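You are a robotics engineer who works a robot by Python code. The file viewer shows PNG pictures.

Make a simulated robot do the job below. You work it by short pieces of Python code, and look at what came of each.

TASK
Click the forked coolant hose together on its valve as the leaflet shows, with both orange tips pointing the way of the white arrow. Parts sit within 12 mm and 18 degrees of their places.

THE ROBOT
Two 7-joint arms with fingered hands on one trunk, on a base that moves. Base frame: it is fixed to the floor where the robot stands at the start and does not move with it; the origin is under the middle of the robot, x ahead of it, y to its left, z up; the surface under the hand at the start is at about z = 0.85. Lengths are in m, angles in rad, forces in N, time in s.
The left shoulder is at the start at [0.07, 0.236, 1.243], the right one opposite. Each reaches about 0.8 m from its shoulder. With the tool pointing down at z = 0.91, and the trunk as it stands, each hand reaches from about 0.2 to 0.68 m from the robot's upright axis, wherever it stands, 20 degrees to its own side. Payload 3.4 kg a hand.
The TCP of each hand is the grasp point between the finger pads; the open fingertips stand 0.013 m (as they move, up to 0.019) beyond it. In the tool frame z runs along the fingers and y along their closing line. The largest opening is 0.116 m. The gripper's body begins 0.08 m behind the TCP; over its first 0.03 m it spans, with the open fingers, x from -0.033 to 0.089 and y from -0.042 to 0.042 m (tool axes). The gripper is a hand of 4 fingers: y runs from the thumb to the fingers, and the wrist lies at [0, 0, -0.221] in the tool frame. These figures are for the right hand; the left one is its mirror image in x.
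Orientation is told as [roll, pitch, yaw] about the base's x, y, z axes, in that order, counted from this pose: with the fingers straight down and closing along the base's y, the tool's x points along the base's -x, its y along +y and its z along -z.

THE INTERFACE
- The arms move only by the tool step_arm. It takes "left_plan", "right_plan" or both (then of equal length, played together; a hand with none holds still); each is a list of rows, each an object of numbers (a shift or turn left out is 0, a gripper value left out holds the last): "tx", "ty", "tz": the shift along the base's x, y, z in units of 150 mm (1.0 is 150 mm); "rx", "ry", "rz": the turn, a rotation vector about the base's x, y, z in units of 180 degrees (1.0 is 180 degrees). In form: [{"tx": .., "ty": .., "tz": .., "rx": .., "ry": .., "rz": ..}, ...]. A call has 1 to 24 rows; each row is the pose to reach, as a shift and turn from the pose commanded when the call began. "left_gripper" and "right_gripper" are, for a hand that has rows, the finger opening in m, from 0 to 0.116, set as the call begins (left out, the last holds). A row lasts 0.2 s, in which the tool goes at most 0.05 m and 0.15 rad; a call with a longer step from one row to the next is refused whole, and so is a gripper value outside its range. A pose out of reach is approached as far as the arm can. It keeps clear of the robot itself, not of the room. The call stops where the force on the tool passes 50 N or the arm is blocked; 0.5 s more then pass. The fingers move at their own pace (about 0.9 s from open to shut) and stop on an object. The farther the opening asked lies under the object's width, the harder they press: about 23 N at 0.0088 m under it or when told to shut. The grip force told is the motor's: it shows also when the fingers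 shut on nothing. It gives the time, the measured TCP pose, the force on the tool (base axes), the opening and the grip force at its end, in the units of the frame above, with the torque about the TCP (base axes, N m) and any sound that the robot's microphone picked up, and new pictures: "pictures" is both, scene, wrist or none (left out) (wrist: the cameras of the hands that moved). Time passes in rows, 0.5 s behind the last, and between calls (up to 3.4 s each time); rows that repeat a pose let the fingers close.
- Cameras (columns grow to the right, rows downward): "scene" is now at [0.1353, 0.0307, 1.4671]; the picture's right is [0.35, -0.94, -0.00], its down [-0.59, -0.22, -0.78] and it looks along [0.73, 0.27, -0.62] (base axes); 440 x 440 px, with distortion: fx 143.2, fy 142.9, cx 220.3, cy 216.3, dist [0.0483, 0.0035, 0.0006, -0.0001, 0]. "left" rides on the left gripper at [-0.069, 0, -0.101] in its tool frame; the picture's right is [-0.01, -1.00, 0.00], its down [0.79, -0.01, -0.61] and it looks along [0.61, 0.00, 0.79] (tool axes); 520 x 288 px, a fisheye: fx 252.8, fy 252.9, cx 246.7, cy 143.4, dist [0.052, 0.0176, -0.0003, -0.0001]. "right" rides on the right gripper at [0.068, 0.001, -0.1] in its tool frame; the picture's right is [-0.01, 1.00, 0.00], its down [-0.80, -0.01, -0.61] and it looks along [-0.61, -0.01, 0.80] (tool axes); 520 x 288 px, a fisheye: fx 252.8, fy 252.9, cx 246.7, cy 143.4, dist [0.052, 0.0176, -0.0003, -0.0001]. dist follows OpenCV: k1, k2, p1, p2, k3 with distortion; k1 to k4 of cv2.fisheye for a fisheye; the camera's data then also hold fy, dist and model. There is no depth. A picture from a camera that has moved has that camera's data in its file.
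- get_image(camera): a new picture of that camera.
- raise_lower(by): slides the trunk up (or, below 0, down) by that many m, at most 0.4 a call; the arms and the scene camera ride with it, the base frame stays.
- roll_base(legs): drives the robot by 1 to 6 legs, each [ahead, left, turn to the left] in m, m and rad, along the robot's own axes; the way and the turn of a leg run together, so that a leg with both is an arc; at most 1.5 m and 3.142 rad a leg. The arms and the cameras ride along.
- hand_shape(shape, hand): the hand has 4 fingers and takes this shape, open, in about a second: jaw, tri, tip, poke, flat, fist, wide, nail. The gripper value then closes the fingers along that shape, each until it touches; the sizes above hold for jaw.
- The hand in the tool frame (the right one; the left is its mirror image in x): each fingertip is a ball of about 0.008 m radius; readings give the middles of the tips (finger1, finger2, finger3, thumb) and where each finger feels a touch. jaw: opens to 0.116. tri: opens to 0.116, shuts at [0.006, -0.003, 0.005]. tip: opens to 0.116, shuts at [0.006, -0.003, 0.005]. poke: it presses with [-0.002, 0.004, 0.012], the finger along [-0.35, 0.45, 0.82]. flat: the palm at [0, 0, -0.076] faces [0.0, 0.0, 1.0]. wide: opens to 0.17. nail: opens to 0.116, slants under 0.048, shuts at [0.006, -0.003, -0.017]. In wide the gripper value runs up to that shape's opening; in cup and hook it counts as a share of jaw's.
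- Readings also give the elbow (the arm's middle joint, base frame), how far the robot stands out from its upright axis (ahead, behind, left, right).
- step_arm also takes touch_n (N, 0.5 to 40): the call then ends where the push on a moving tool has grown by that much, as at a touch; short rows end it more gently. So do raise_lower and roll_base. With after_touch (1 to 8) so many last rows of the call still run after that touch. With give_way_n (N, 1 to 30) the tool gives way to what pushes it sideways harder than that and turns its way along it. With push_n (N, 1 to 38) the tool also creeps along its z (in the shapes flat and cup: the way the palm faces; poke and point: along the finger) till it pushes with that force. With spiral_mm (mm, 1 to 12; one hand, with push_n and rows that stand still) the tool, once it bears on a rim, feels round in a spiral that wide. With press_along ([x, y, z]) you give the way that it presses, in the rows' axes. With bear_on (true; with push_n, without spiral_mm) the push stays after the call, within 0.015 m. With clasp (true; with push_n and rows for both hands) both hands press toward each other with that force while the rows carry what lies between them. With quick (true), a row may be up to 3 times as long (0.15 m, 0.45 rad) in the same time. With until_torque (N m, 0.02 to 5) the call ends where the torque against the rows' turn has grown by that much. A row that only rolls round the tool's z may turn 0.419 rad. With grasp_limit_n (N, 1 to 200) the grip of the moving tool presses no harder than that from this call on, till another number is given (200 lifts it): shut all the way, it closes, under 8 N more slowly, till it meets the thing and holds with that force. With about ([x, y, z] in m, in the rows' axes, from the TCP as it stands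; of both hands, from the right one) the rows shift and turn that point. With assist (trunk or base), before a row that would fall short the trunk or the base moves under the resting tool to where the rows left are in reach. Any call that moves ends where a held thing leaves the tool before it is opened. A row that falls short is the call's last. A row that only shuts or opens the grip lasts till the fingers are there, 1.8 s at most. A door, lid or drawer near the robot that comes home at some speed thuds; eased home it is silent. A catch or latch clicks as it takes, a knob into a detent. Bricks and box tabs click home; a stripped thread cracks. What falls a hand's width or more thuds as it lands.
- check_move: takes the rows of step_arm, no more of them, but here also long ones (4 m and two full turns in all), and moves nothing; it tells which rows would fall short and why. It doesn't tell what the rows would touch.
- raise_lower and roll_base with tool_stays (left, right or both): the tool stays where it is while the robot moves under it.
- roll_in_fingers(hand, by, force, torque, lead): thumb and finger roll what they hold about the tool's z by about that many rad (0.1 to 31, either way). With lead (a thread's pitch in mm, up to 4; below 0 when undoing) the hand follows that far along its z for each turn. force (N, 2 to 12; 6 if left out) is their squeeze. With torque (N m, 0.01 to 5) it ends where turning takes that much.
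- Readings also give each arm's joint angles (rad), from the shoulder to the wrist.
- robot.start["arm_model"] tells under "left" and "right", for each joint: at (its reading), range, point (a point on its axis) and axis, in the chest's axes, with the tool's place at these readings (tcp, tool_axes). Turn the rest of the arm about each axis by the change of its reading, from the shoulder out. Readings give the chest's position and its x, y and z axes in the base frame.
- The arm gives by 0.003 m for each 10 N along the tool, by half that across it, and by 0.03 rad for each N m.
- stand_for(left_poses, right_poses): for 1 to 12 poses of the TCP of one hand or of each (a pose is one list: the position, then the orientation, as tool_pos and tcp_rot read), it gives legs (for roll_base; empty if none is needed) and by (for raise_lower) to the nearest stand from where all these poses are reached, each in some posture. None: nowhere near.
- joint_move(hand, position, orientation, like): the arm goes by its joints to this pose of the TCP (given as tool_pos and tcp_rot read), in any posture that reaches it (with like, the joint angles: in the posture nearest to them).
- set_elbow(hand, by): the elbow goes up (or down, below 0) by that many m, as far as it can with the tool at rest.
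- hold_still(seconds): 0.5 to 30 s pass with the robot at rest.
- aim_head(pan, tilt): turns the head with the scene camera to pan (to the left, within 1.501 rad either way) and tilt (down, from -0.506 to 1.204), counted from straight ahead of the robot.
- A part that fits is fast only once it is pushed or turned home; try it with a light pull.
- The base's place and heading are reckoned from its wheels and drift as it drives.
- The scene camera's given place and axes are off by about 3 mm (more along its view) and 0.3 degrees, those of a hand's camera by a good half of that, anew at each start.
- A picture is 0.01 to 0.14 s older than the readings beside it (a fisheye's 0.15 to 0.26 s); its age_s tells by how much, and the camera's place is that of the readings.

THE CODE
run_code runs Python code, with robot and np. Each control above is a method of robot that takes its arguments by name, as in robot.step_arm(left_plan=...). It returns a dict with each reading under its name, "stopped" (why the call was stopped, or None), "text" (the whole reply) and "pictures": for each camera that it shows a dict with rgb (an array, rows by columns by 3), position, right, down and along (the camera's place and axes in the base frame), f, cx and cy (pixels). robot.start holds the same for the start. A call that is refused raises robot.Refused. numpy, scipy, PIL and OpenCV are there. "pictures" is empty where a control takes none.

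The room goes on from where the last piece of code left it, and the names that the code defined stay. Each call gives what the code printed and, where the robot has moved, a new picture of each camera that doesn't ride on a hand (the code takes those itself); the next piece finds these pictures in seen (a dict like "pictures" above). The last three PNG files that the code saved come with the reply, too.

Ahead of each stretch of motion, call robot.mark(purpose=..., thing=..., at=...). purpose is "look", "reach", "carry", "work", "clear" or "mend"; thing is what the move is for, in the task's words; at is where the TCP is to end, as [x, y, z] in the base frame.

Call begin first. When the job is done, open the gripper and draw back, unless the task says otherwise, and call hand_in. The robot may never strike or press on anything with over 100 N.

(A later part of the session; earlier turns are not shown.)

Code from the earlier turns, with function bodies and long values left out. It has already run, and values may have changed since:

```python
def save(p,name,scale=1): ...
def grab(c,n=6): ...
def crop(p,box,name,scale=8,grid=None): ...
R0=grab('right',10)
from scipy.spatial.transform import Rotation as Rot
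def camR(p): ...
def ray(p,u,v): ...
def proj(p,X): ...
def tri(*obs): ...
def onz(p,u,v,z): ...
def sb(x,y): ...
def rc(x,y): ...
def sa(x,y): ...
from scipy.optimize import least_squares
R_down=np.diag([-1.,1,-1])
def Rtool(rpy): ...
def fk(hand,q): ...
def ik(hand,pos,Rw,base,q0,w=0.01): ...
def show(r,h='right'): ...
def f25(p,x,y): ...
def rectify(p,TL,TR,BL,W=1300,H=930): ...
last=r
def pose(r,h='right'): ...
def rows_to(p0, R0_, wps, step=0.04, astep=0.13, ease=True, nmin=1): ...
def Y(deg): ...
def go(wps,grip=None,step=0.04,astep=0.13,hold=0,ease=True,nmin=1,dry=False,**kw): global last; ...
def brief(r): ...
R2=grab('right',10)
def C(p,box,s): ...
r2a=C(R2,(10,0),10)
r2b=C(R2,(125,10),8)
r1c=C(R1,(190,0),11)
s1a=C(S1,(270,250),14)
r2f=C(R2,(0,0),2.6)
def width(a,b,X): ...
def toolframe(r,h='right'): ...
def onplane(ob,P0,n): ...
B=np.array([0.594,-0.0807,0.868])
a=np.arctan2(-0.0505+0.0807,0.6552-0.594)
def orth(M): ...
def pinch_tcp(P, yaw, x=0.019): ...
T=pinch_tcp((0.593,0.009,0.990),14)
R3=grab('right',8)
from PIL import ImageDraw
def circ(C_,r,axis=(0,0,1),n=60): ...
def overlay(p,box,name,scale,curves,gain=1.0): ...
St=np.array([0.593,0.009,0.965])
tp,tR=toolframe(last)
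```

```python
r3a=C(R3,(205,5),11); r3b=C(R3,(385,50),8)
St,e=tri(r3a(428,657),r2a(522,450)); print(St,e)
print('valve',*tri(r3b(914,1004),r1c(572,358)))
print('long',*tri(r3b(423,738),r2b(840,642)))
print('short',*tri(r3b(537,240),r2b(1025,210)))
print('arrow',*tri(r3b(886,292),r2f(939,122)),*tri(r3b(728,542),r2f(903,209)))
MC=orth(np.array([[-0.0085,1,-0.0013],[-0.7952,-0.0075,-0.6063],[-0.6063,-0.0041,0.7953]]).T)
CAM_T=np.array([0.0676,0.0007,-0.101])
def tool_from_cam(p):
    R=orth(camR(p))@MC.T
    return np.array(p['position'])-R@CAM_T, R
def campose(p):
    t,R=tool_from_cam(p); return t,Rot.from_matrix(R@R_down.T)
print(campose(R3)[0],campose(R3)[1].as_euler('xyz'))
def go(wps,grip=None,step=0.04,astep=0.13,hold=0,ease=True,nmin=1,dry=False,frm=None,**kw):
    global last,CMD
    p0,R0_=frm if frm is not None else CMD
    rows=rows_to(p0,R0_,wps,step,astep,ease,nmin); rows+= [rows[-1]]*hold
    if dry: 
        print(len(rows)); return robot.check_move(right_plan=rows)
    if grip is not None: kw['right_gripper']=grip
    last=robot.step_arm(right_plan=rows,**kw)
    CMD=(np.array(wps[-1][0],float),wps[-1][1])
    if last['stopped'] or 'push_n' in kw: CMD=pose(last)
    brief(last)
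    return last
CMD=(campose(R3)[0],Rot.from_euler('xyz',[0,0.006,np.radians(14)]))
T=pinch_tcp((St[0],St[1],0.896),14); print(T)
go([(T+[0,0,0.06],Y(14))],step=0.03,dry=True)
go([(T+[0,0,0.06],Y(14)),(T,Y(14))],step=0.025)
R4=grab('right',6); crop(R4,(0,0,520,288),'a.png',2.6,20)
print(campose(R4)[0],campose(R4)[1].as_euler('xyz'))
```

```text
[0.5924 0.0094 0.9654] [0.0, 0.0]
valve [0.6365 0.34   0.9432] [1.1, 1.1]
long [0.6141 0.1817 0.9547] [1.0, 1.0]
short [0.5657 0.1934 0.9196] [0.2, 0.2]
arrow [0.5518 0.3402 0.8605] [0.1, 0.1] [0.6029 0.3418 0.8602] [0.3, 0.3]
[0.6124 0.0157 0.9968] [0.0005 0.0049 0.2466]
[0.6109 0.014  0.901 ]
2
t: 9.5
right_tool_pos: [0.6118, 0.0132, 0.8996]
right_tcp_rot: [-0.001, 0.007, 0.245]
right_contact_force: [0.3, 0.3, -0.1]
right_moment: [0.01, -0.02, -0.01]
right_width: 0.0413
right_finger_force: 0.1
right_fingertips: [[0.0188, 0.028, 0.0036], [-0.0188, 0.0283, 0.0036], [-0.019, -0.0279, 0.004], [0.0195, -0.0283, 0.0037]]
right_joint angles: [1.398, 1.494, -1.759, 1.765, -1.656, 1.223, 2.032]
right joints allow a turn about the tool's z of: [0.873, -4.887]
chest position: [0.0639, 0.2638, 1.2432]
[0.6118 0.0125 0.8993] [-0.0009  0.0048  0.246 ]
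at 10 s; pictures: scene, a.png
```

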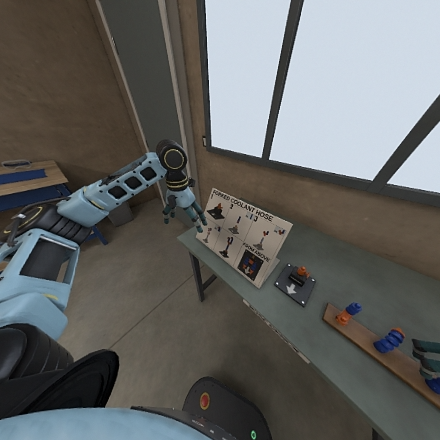

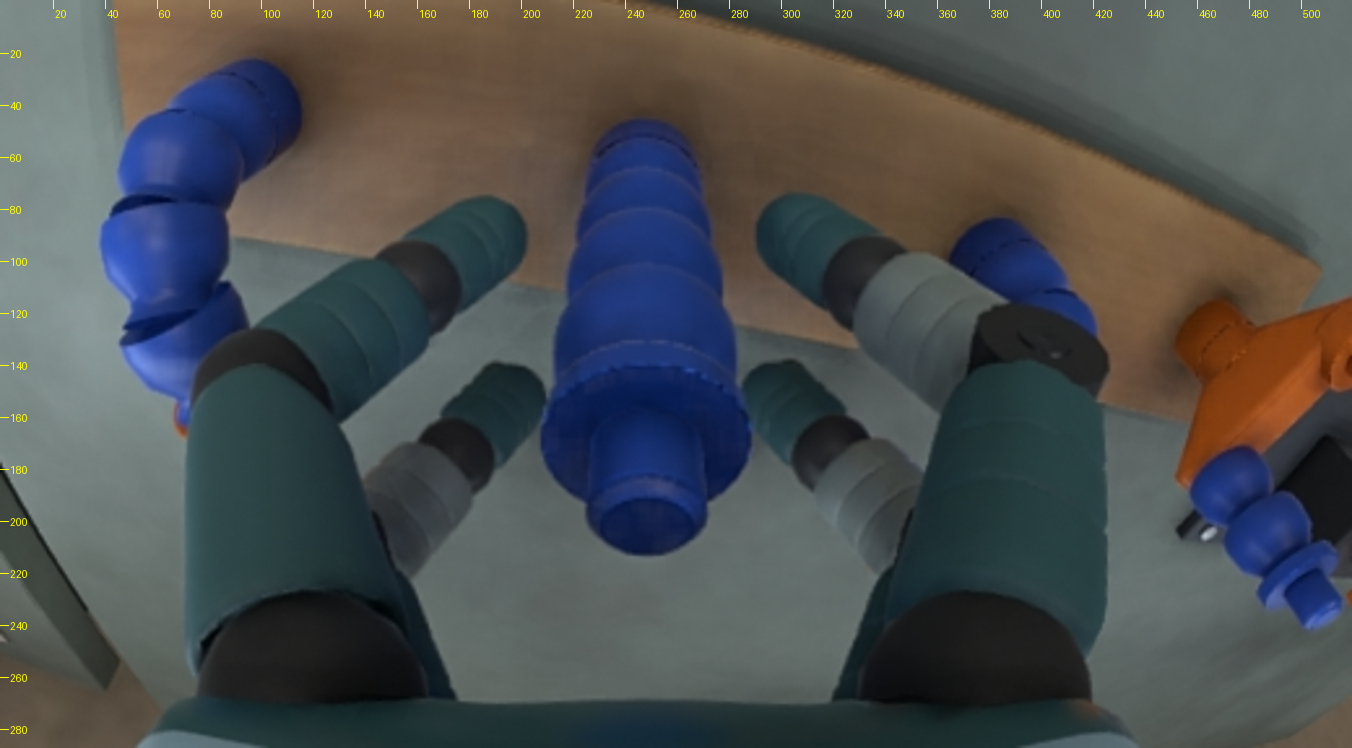

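```python
overlay(R4,(195,35,305,225),'a.png',5.5,[circ(St,0.004),circ(St-[0,0,0.001],0.005),circ(St-[0,0,0.012],0.0112),circ(St-[0,0,0.097],0.0112)],1.5)
t,R=tool_from_cam(R4)
print(R.T@(np.array([St[0],St[1],0.895])-t))
r4f=C(R4,(0,0),2.6)
print(tri(r4f(646,519),r3a(428,657),r2a(522,450)))
```

```text
[0.0195 0.0017 0.0044]
(array([0.593 , 0.0084, 0.962 ]), [1.6, 1.3, 1.4])
at 10 s; pictures: a.png
```

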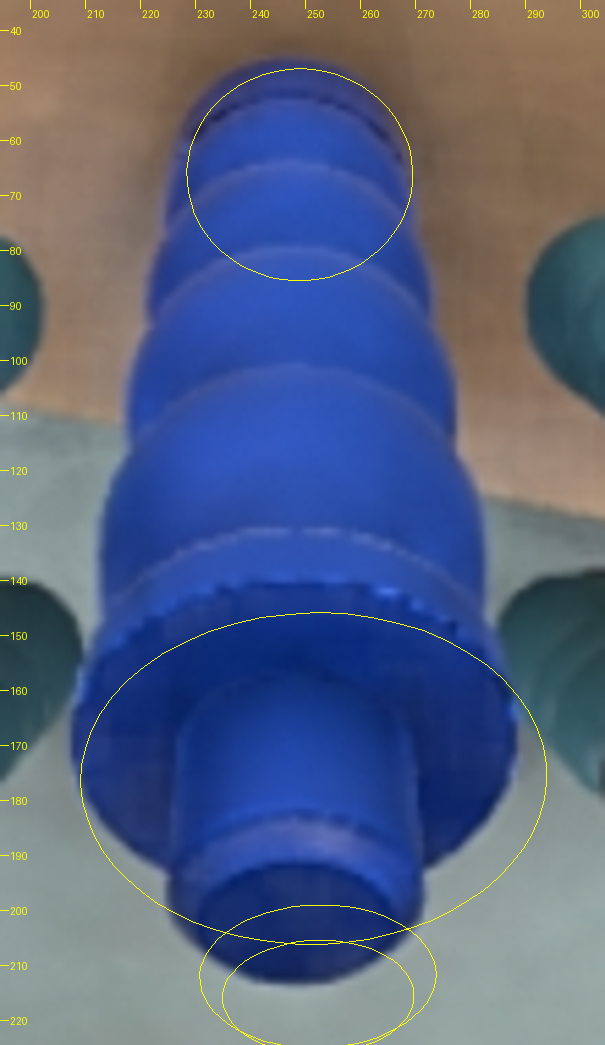

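```python
last=robot.step_arm(right_plan=[{}],right_gripper=0.0)
brief(last)
R5=grab('right',6); crop(R5,(0,0,520,288),'a.png',2.6,20)
```

```text
t: 11.2
right_tool_pos: [0.6118, 0.0133, 0.8996]
right_tcp_rot: [-0.001, 0.007, 0.245]
right_contact_force: [0.8, -0.6, -0.4]
right_mean force: [0.32, -0.22, 0.1]
right_moment: [0.0, -0.04, -0.02]
right_width: 0.018
right_finger_force: 0.0
right_fingertips: [[0.0183, 0.0201, 0.0045], [-0.0189, 0.0124, 0.0052], [-0.0182, -0.0124, 0.0048], [0.0192, -0.0191, 0.0045]]
right_joint angles: [1.398, 1.494, -1.759, 1.766, -1.656, 1.223, 2.033]
right joints allow a turn about the tool's z of: [0.873, -4.887]
chest position: [0.064, 0.2638, 1.2432]
at 12 s; pictures: scene, a.png
```

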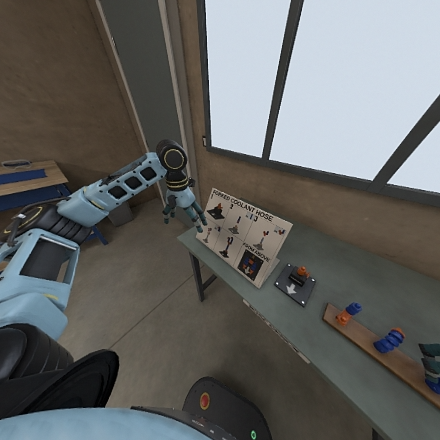

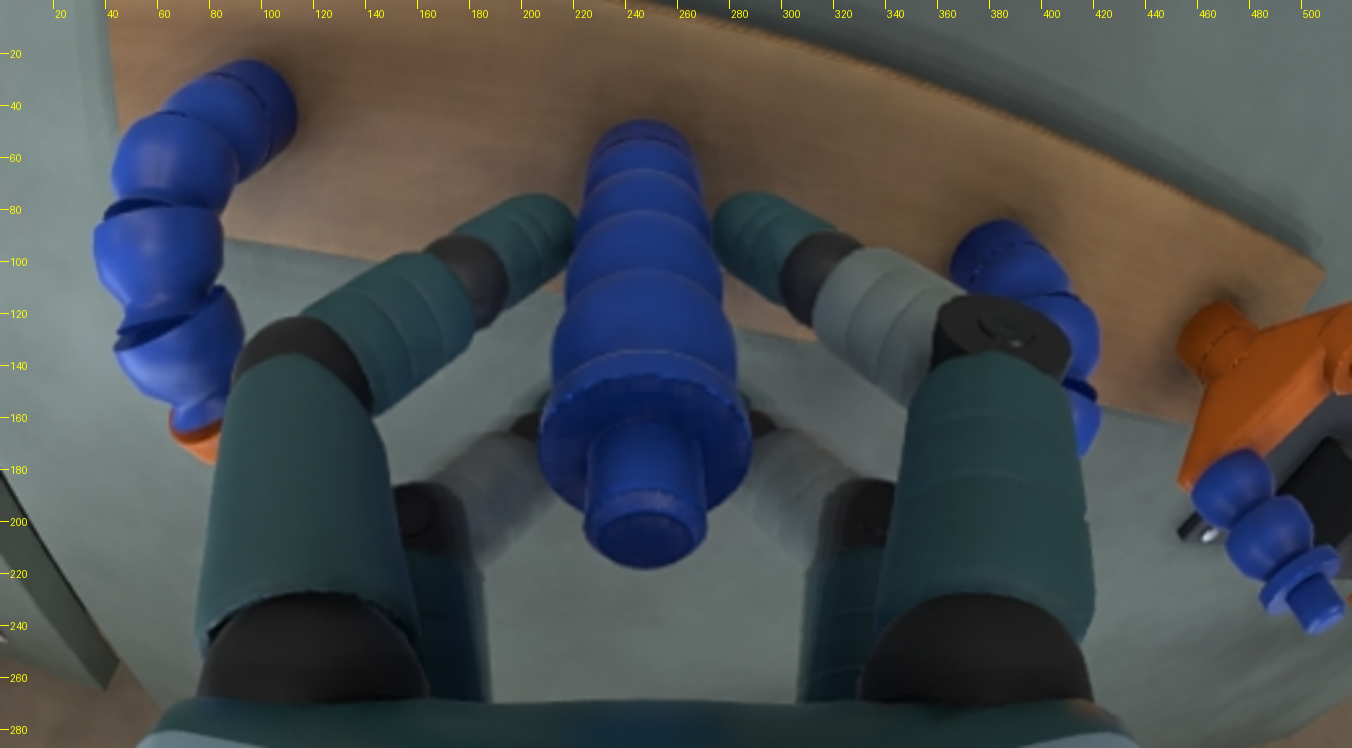

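```python
last=robot.hold_still(seconds=0.5)
brief(last)
R5=grab('right',6); crop(R5,(0,0,520,288),'a.png',2.6,20)
print(campose(R5)[0],campose(R5)[1].as_euler('xyz'))
```

```text
t: 12.2
right_tool_pos: [0.6118, 0.0134, 0.8995]
right_tcp_rot: [-0.001, 0.007, 0.245]
right_contact_force: [-0.3, -0.5, 0.0]
right_mean force: [0.13, 0.18, 0.44]
right_moment: [0.05, 0.01, -0.01]
right_width: 0.0127
right_finger_force: 23.1
right_fingertips: [[0.0187, 0.0178, 0.0046], [-0.0192, 0.0049, 0.0044], [-0.0194, -0.0053, 0.004], [0.0187, -0.0148, 0.0027]]
right_touch: [[0.0188, 0.0117, 0.0042], -, -, [0.0177, -0.0101, 0.0043]]
right_joint angles: [1.398, 1.494, -1.759, 1.766, -1.656, 1.222, 2.033]
chest position: [0.064, 0.2639, 1.2432]
[0.6117 0.0127 0.8992] [-0.0008  0.0043  0.2459]
at 12 s; pictures: scene, a.png
```

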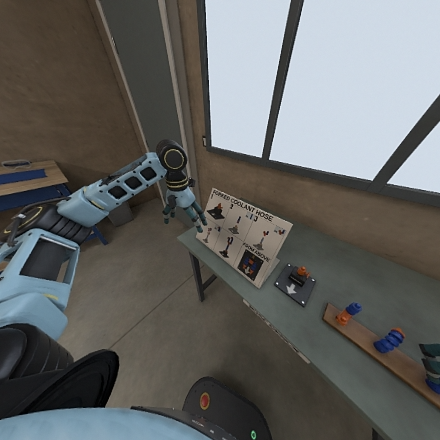

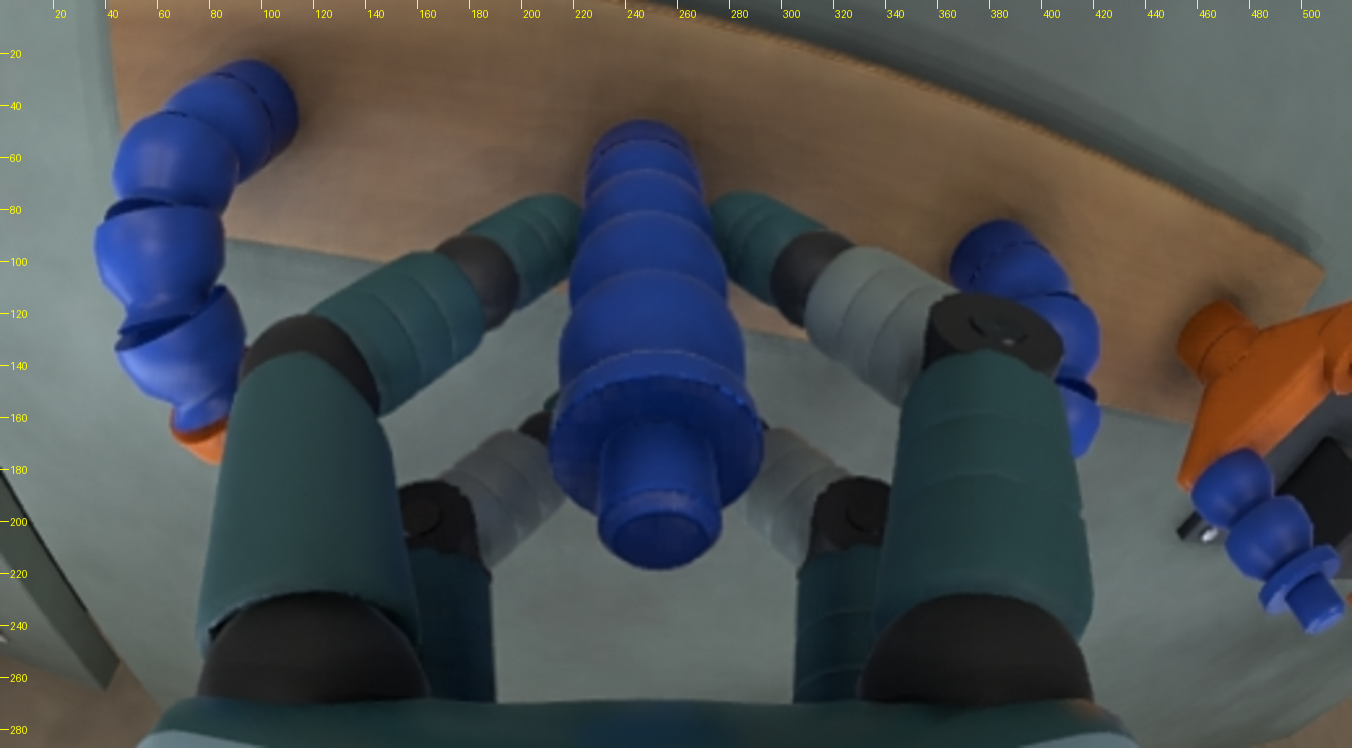

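```python
V=np.array([0.6365,0.340,0.9445])
Tv=pinch_tcp((V[0],V[1],0),14); Tv[2]=V[2]+0.0315
ydir=Y(14).apply([0,1,0])
H=Tv+[0,0,0.022]-0.025*ydir
robot.mark(purpose='carry',thing='straight hose piece',at=[float(x) for x in Tv-[0,0,0.012]])
p0=CMD[0].copy()
go([(p0+[0,0,0.035],Y(14))],step=0.012)
R6=grab('right',3); crop(R6,(0,0,520,288),'a.png',2,20)
if last['stopped'] is None and abs(last['right_contact_force'][2])<2 and 'right_touch' in last:
    go([(p0+[0.003,0.015,0.085],Y(14)),(p0+[0.01,0.07,0.107],Y(14)),(H+[-0.005,-0.04,0.008],Y(14)),(H,Y(14))],step=0.04)
    R7=grab('right',8); crop(R7,(0,0,520,288),'b.png',2.6,20)
    print(campose(R7)[0],campose(R7)[1].as_euler('xyz'),H)
```

```text
t: 13.5
right_tool_pos: [0.6111, 0.0111, 0.9365]
right_tcp_rot: [-0.001, 0.005, 0.245]
right_contact_force: [0.6, -0.5, 0.0]
right_moment: [-0.01, -0.01, -0.03]
right_width: 0.0128
right_finger_force: 23.1
right_fingertips: [[0.0187, 0.0178, 0.0046], [-0.0192, 0.0049, 0.0044], [-0.0194, -0.0053, 0.004], [0.0187, -0.0148, 0.0027]]
right_touch: [[0.0188, 0.0115, 0.004], -, -, [0.0175, -0.0104, 0.0024]]
right_joint angles: [1.442, 1.539, -1.698, 1.815, -1.637, 1.326, 2.028]
right joints allow a turn about the tool's z of: [0.873, -4.887]
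chest position: [0.0639, 0.2638, 1.2432]
t: 16.1
right_tool_pos: [0.6591, 0.3204, 0.9976]
right_tcp_rot: [0.0, 0.003, 0.247]
right_contact_force: [-0.1, -0.4, -0.3]
right_moment: [-0.02, -0.03, 0.04]
right_width: 0.0127
right_finger_force: 23.1
right_fingertips: [[0.0187, 0.0178, 0.0046], [-0.0192, 0.0049, 0.0044], [-0.0194, -0.0053, 0.004], [0.0187, -0.0148, 0.0027]]
right_touch: [[0.0191, 0.0116, 0.0039], -, -, [0.0183, -0.0113, 0.0026]]
right_joint angles: [1.518, 0.586, -1.566, 1.274, -1.607, 1.534, 2.435]
right joints allow a turn about the tool's z of: [0.524, -5.411]
chest position: [0.0667, 0.2653, 1.2451]
[0.659  0.3201 0.9977] [-0.002  -0.0004  0.2465] [0.661  0.3203 0.998 ]
at 16 s; pictures: scene, a.png, b.png
```

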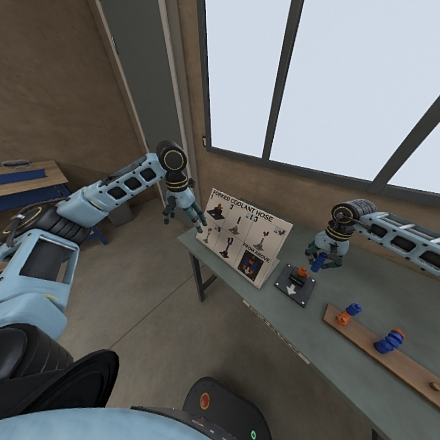

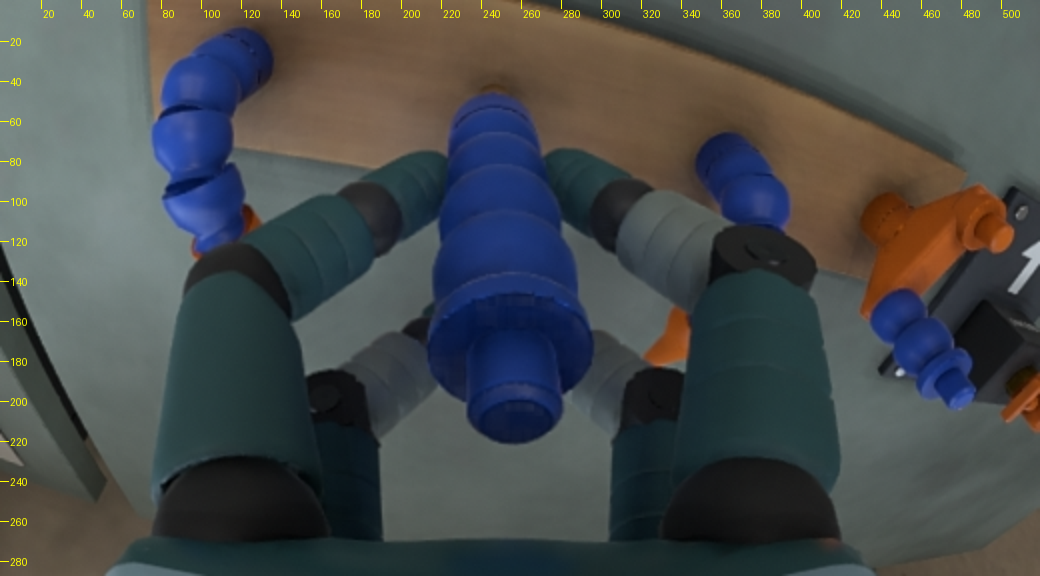

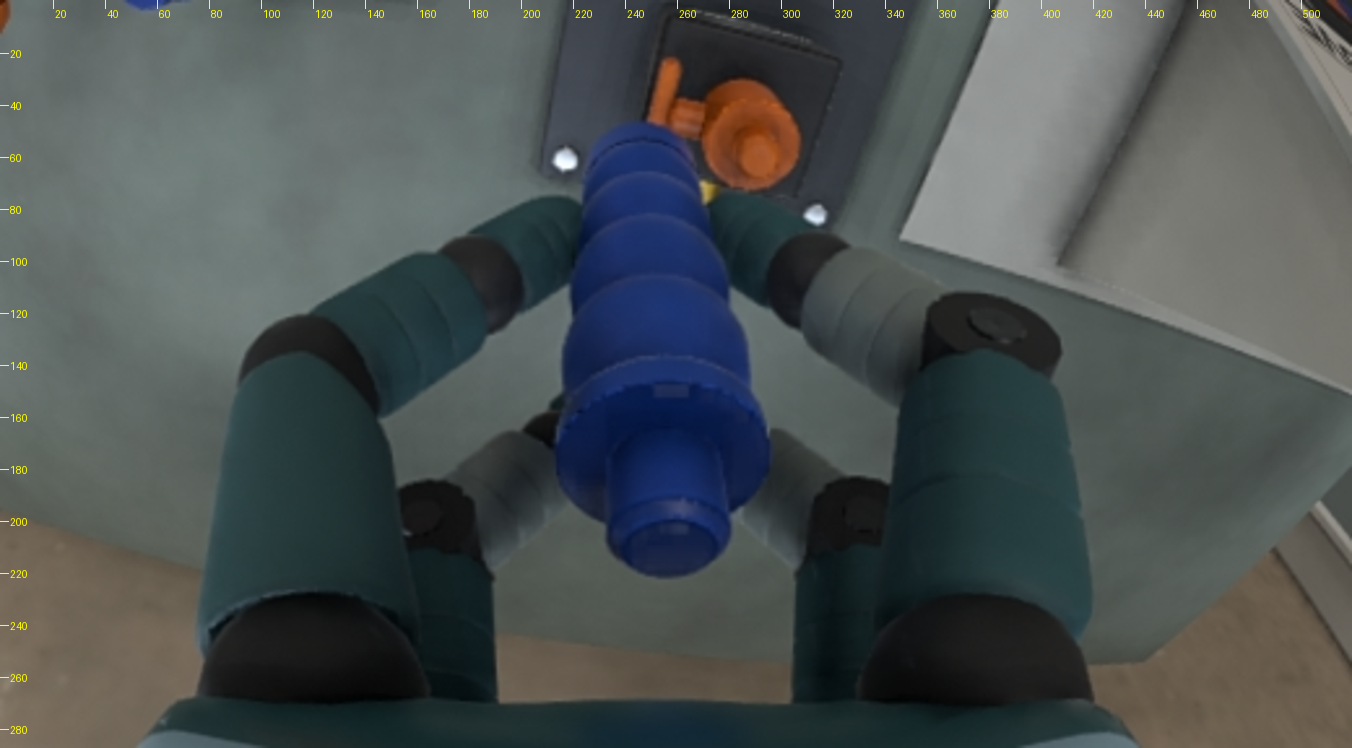

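```python
from scipy.ndimage import map_coordinates, gaussian_filter
def blueness(p):
    a=np.asarray(p['rgb'],float); return a[...,2]-0.5*(a[...,0]+a[...,1])
def orangeness(p):
    a=np.asarray(p['rgb'],float); return a[...,0]-a[...,2]
def edge_pts(p,img,curve,rng=4,sign=-1,center=None):
    # search along the normal for the strongest step; outward = away from centre
    uv=proj(p,curve); c=uv.mean(0) if center is None else proj(p,center)[0]
    tg=np.gradient(uv,axis=0); n=np.stack([tg[:,1],-tg[:,0]],1); n/=np.linalg.norm(n,axis=1)[:,None]
    n*=np.sign(((uv-c)*n).sum(1))[:,None]
    s=np.arange(-rng,rng+.01,.1); out=[]
    for q,m in zip(uv,n):
        pts=q+s[:,None]*m; v=map_coordinates(img,[pts[:,1],pts[:,0]],order=3,mode='nearest')
        g=np.gradient(gaussian_filter(v,4))*sign if sign else np.abs(np.gradient(gaussian_filter(v,4)))
        out.append(pts[np.argmax(g[3:-3])+3])
    return np.array(out)
def arc(Cc,r,p,a0,a1,axis=(0,0,1),n=25):
    # angle 0 = toward the camera
    a=np.array(axis,float); a/=np.linalg.norm(a); u=p['position']-np.array(Cc); u-=a*(u@a); u/=np.linalg.norm(u); v=np.cross(a,u)
    t=np.radians(np.linspace(a0,a1,n)); return np.array(Cc)+r*(np.cos(t)[:,None]*u+np.sin(t)[:,None]*v)
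def circ_res(p,uv,Cc,r,axis):
    c=proj(p,circ(Cc,r,axis,240)); out=[]; m=c.mean(0)
    for q in uv:
        i=np.argmin(((c[:-1]-q)**2).sum(1)); tg=c[(i+1)%239]-c[i-1 if i else 238]; n=np.array([tg[1],-tg[0]])/np.linalg.norm(tg)
        n*=np.sign((c[i]-m)@n); out.append((q-c[i])@n)
    return np.array(out)
crop(dict(R7,rgb=R7['rgb']*1.5),(215,15,320,90),'a.png',11,10)
crop(dict(R7,rgb=R7['rgb']*1.7),(200,125,310,230),'b.png',9,10)
```

```text
at 16 s; pictures: a.png, b.png
```

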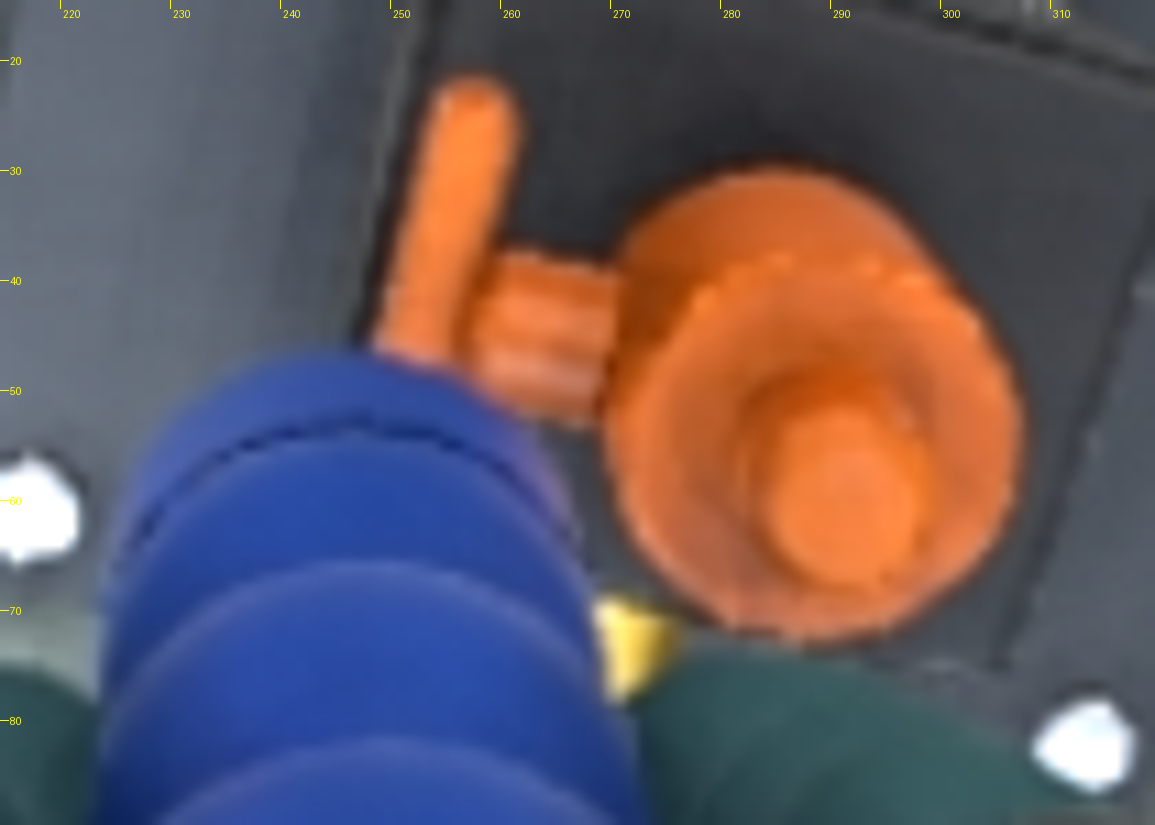

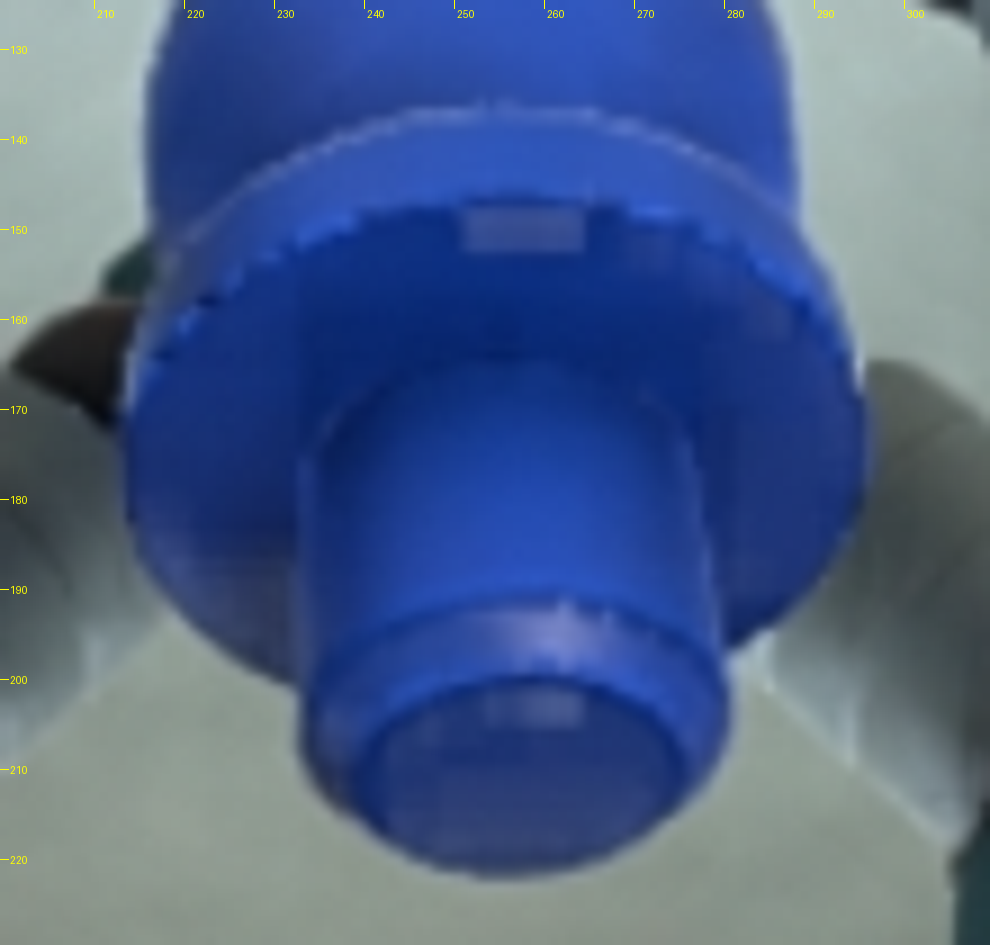

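```python
r7a=C(R7,(215,15),11); r7b=C(R7,(200,125),9)
def UV(f,pts): return np.array([f(*q)[1:] for q in pts])
def fit_part(p,base,sh,top,B0,free_dims=False,L=0.0845,hs=0.011,rt=0.0037,axis0=(0,0),wax=0.0):
    def f(x):
        B=x[:3]; a=np.array([x[3],x[4],1.]); a/=np.linalg.norm(a)
        L_,hs_,rt_=(x[5:8] if free_dims else (L,hs,rt))
        return np.r_[circ_res(p,base,B,0.011,a),circ_res(p,sh,B+a*L_,0.011,a),circ_res(p,top,B+a*(L_+hs_),rt_,a),wax*(x[3:5]-axis0)]
    x0=np.r_[B0,0,0,[L,hs,rt] if free_dims else []]
    s=least_squares(f,x0,x_scale=0.001,diff_step=None)
    return s.x,np.sqrt(np.mean(s.fun**2))
r4a=C(R4,(195,35),5.5)
b4=UV(r4a,[(188,125),(215,85),(255,62),(290,57),(330,64),(370,90),(397,130)])
s4=UV(r4a,[(71,735),(95,670),(160,612),(290,581),(420,603),(490,660),(518,735),(490,820),(440,862),(150,860),(95,805)])
t4=UV(r4a,[(199,925),(235,878),(295,862),(355,878),(392,922),(355,970),(295,984),(235,968)])
x,e=fit_part(R4,b4,s4,t4,[0.593,0.008,0.866],True,wax=1000); print('R4',x,e)
L_,hs_,rt_=x[5:8]
b7=UV(r7a,[(125,500),(170,418),(250,370),(340,349),(430,365),(500,402),(560,475)])
s7=UV(r7b,[(122,430),(160,345),(240,272),(360,215),(500,193),(650,208),(770,268),(850,360),(870,435),(830,560),(760,635),(250,665),(175,610),(135,530)])
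t7=UV(r7b,[(353,780),(420,700),(520,674),(630,700),(686,765),(630,845),(510,878),(400,850)])
t,R=tool_from_cam(R7)
x7,e=fit_part(R7,b7,s7,t7,t+R@[0.019,0,0.032],False,L_,hs_,rt_); print('R7',x7,e,'in tool',R.T@(x7[:3]-t))
v7=UV(r7a,[(607,440),(630,520),(700,608),(810,641),(920,608),(1000,528),(1026,430),(985,325),(920,272),(820,250),(720,290),(650,365)])
for z in [0.931,0.9335,0.936]:
    s=least_squares(lambda x:circ_res(R7,v7,[x[0],x[1],z],x[2],(0,0,1)),[0.6365,0.34,0.013],x_scale=.001); print(z,s.x,np.std(s.fun),onz(*r7a(845,512),z+hs_))
print(tri(r7a(845,512),r3b(914,1004)),tri(r7a(845,512),s1a(474,250)),tri(r7a(845,512),rc(1283,481)))
```

```text
R4 [ 0.5926  0.0085  0.8633  0.0001 -0.      0.0874  0.0108  0.0042] 0.2749444210466925
R7 [ 0.64    0.3153  0.9644 -0.0127  0.0281] 0.38911254291711855 in tool [ 0.0196 -0.      0.0333]
0.931 [0.6375 0.345  0.0127] 0.44054041250186604 [0.6379 0.3448 0.9418]
0.9335 [0.6369 0.3444 0.0125] 0.4405404124972204 [0.6372 0.3442 0.9443]
0.936 [0.6362 0.3438 0.0124] 0.44054041249858295 [0.6364 0.3435 0.9468]
(array([0.6374, 0.3451, 0.9408]), [0.7, 0.7]) (array([0.6348, 0.3413, 0.9501]), [1.5, 1.5]) (array([0.6372, 0.3445, 0.943 ]), [0.3, 0.3])
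at 16 s; pictures: none, as the robot has not moved
```

```python
V=np.array([0.6369,0.3444,0.9335])   # valve shoulder centre; stud 0.011 tall
t7_,Rr7=campose(R7)
off=Rr7.inv().apply(x7[:3]-t7_)      # socket centre relative to TCP, in hand-yaw axes
Rg=Rot.from_rotvec([0.028,0.010,0])*Rr7
def tcp_for(B,Rg=Rg,off=off): return np.array(B)-Rg.apply(off)
G=tcp_for(V+[0,0,0.016]); print(G)
go([(G+[0,-0.006,0.004],Rg),(G,Rg)],step=0.012,frm=(t7_,Rr7))
R8=grab('right',8); print(campose(R8)[0],campose(R8)[1].as_euler('xyz'),Rg.as_euler('xyz'))
overlay(R8,(195,5,305,100),'a.png',10,[circ(V,0.0125),circ(V-[0,0,0.022],0.0125)],1.5)
crop(R8,(0,0,520,288),'b.png',2,20)
```

```text
[0.6562 0.3483 0.9828]
t: 17.3
right_tool_pos: [0.6583, 0.3487, 0.9822]
right_tcp_rot: [0.029, 0.005, 0.244]
right_contact_force: [-0.6, 0.3, -1.1]
right_moment: [0.0, -0.02, 0.02]
right_width: 0.0127
right_finger_force: 23.0
right_fingertips: [[0.0187, 0.0178, 0.0046], [-0.0192, 0.0049, 0.0044], [-0.0194, -0.0053, 0.004], [0.0187, -0.0148, 0.0027]]
right_touch: [[0.0184, 0.0118, 0.0039], -, -, [0.0181, -0.0111, 0.0028]]
right_joint angles: [1.487, 0.504, -1.562, 1.189, -1.607, 1.492, 2.431]
right joints allow a turn about the tool's z of: [0.524, -5.411]
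chest position: [0.0658, 0.265, 1.2461]
[0.6584 0.3481 0.9823] [0.0281 0.0026 0.2423] [0.0275 0.0025 0.2465]
at 17 s; pictures: scene, a.png, b.png
```

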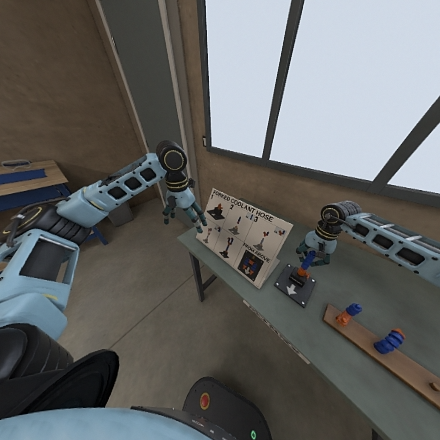

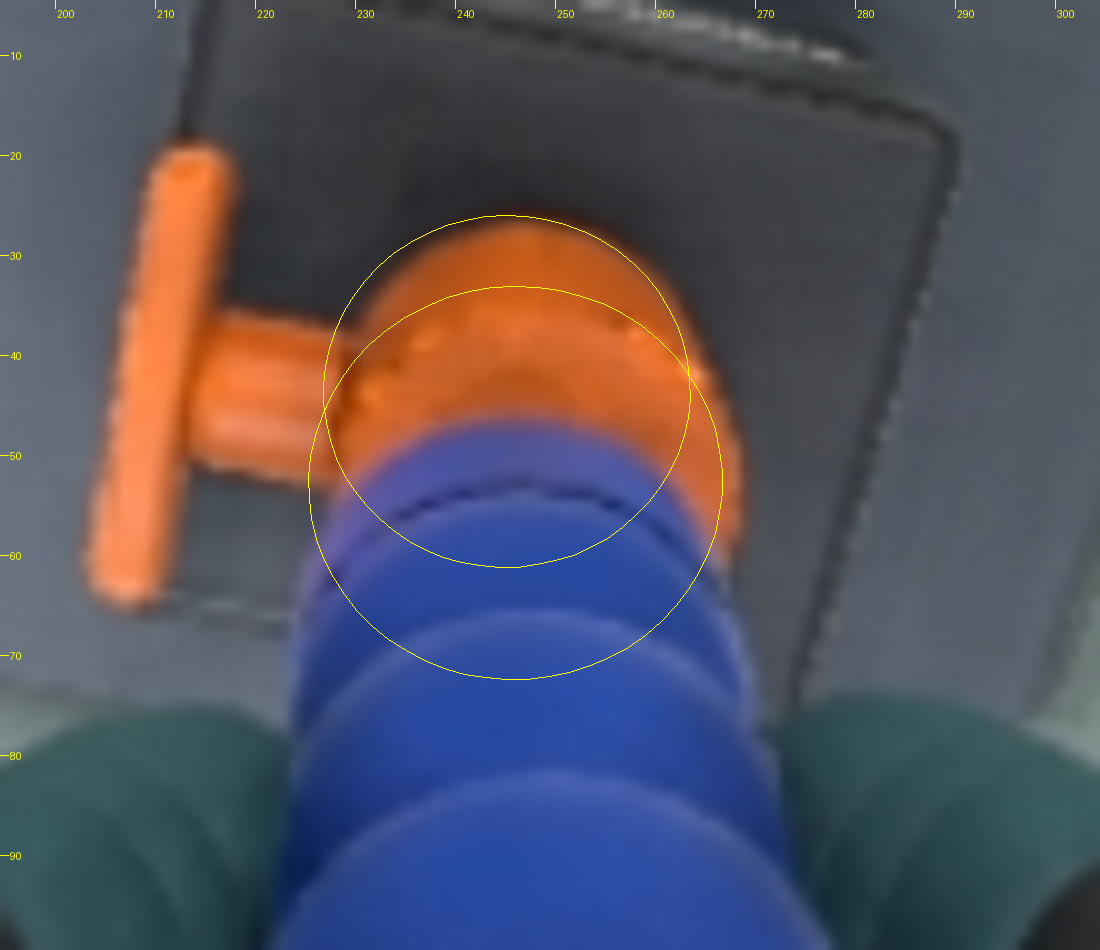

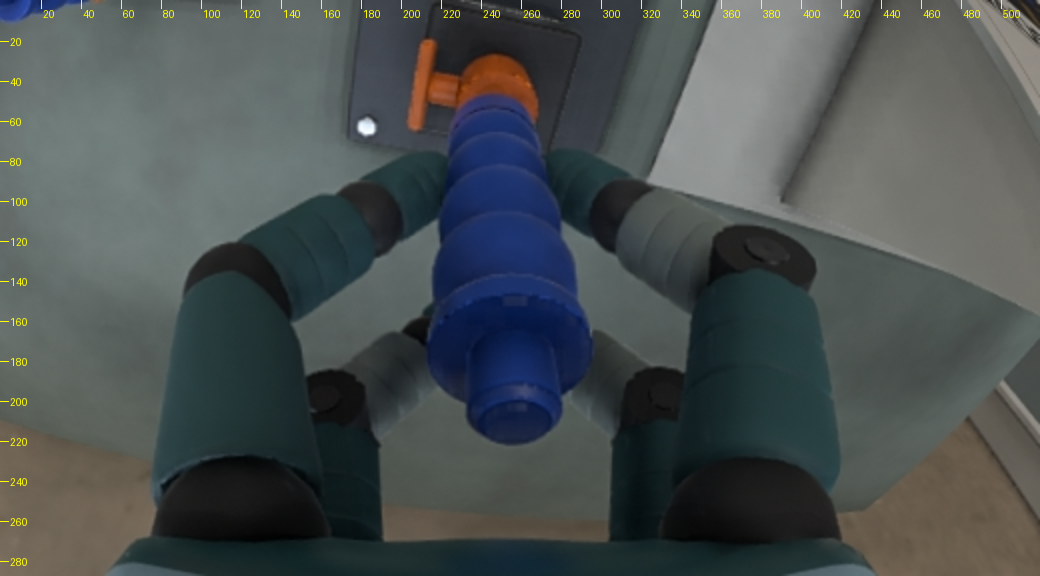

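```python
t8,Rr8=campose(R8)
c=np.array([-0.0021,0.0015,0])
go([(t8+c+[0,0,-0.001],Rr8),(t8+c+[0,0,-0.018],Rr8)],step=0.003,frm=(t8,Rr8),ease=False,touch_n=3)
R9=grab('right',6); t9,Rr9=campose(R9); print(t9,Rr9.as_euler('xyz'),'socket',t9+Rr9.apply(off))
overlay(R9,(195,5,305,100),'a.png',10,[circ(V,0.0125),circ(V-[0,0,0.022],0.0125)],1.5)
crop(R9,(0,0,520,288),'b.png',2,20)
```

```text
t: 18.9
right_tool_pos: [0.6561, 0.3492, 0.9763]
right_tcp_rot: [0.029, 0.003, 0.246]
right_contact_force: [-0.5, -0.2, -0.1]
right_moment: [-0.02, -0.01, 0.02]
right_width: 0.0127
right_finger_force: 22.6
right_fingertips: [[0.0187, 0.0178, 0.0046], [-0.0192, 0.0049, 0.0044], [-0.0194, -0.0053, 0.004], [0.0187, -0.0148, 0.0027]]
right_touch: [[0.0185, 0.0117, 0.0038], -, -, [0.0178, -0.0107, 0.0028]]
right_joint angles: [1.475, 0.504, -1.566, 1.196, -1.614, 1.478, 2.438]
right joints allow a turn about the tool's z of: [0.524, -5.411]
chest position: [0.0657, 0.2645, 1.2462]
stopped in row 5 (right hand): the force on the tool changed by as much as was asked; the commanded pose now lies on the row's line, as far along as the tool got
[0.6558 0.3492 0.9769] [0.0276 0.0016 0.2466] socket [0.6365 0.3453 0.9436]
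at 19 s; pictures: scene, a.png, b.png
```

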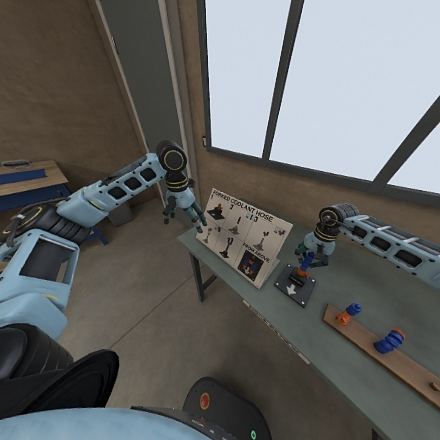

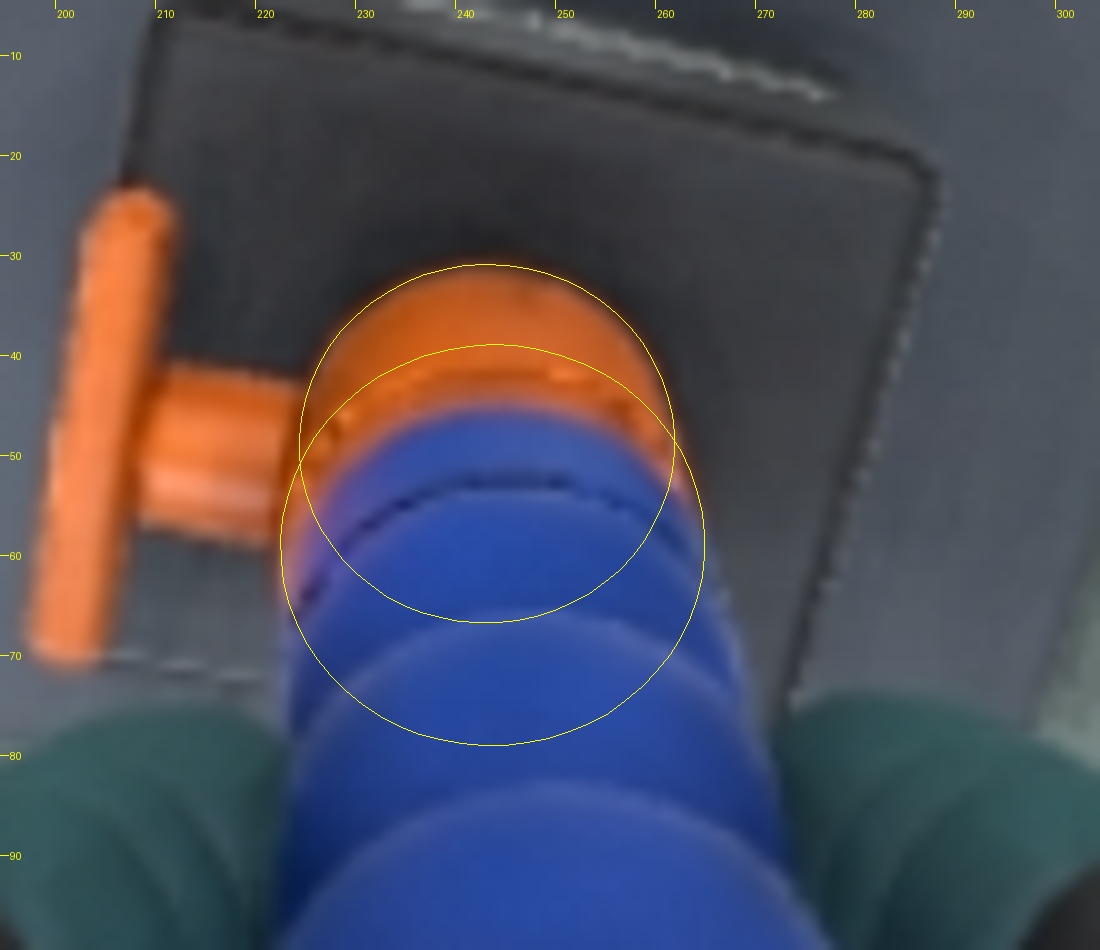

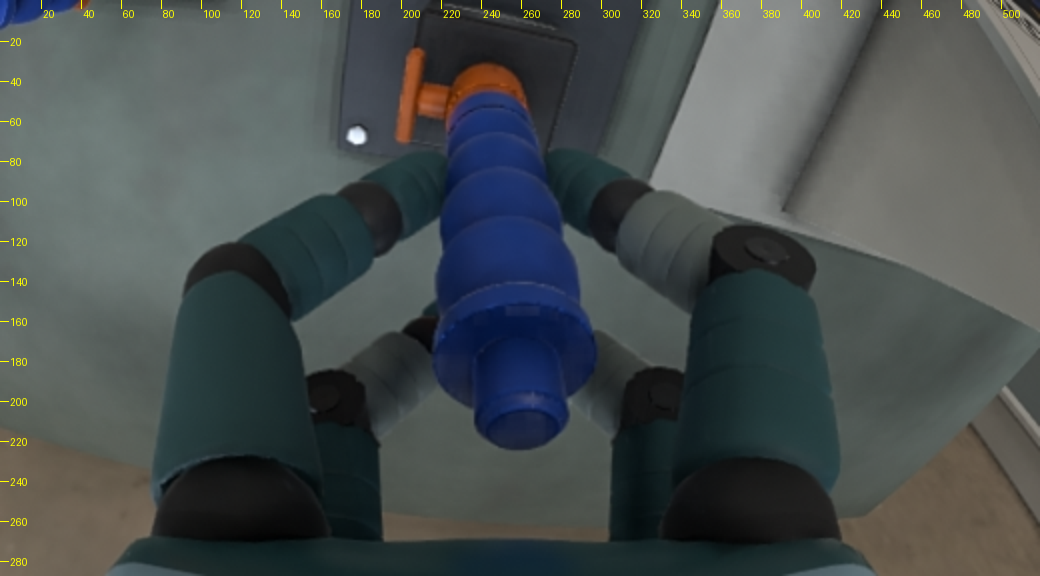

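```python
robot.mark(purpose='work',thing='straight hose piece, press onto the valve',at=[0.6555,0.3485,0.966])
row=dict(tx=-0.0006/0.15,ty=-0.0008/0.15)
last=robot.step_arm(right_plan=[row]*7,push_n=15,press_along=[0,0,-1])
brief(last)
R10=grab('right',6); t10,Rr10=campose(R10); print(t10,Rr10.as_euler('xyz'),'socket',t10+Rr10.apply(off))
overlay(R10,(195,15,305,110),'a.png',10,[circ(V,0.0125),circ(V-[0,0,0.022],0.0125)],1.5)
crop(R10,(0,0,520,288),'b.png',2,20)
```

```text
t: 20.6
right_tool_pos: [0.6553, 0.3486, 0.966]
right_tcp_rot: [0.029, 0.006, 0.246]
right_contact_force: [3.0, -2.8, 14.2]
right_mean force: [2.11, -1.94, 7.56]
right_moment: [-0.13, 0.23, 0.05]
right_width: 0.0139
right_finger_force: 23.0
right_fingertips: [[0.0189, 0.0155, 0.003], [-0.0192, 0.0049, 0.0044], [-0.0194, -0.0053, 0.004], [0.0186, -0.0163, 0.0026]]
right_touch: [[0.0184, 0.0109, 0.003], -, -, [0.0177, -0.011, 0.0032]]
right_joint angles: [1.457, 0.497, -1.569, 1.18, -1.621, 1.463, 2.429]
right joints allow a turn about the tool's z of: [0.524, -5.411]
chest position: [0.064, 0.2645, 1.2457]
heard: snap
[0.6542 0.3482 0.9674] [0.0289 0.0041 0.2445] socket [0.6349 0.3444 0.9342]
at 21 s; pictures: scene, a.png, b.png
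```

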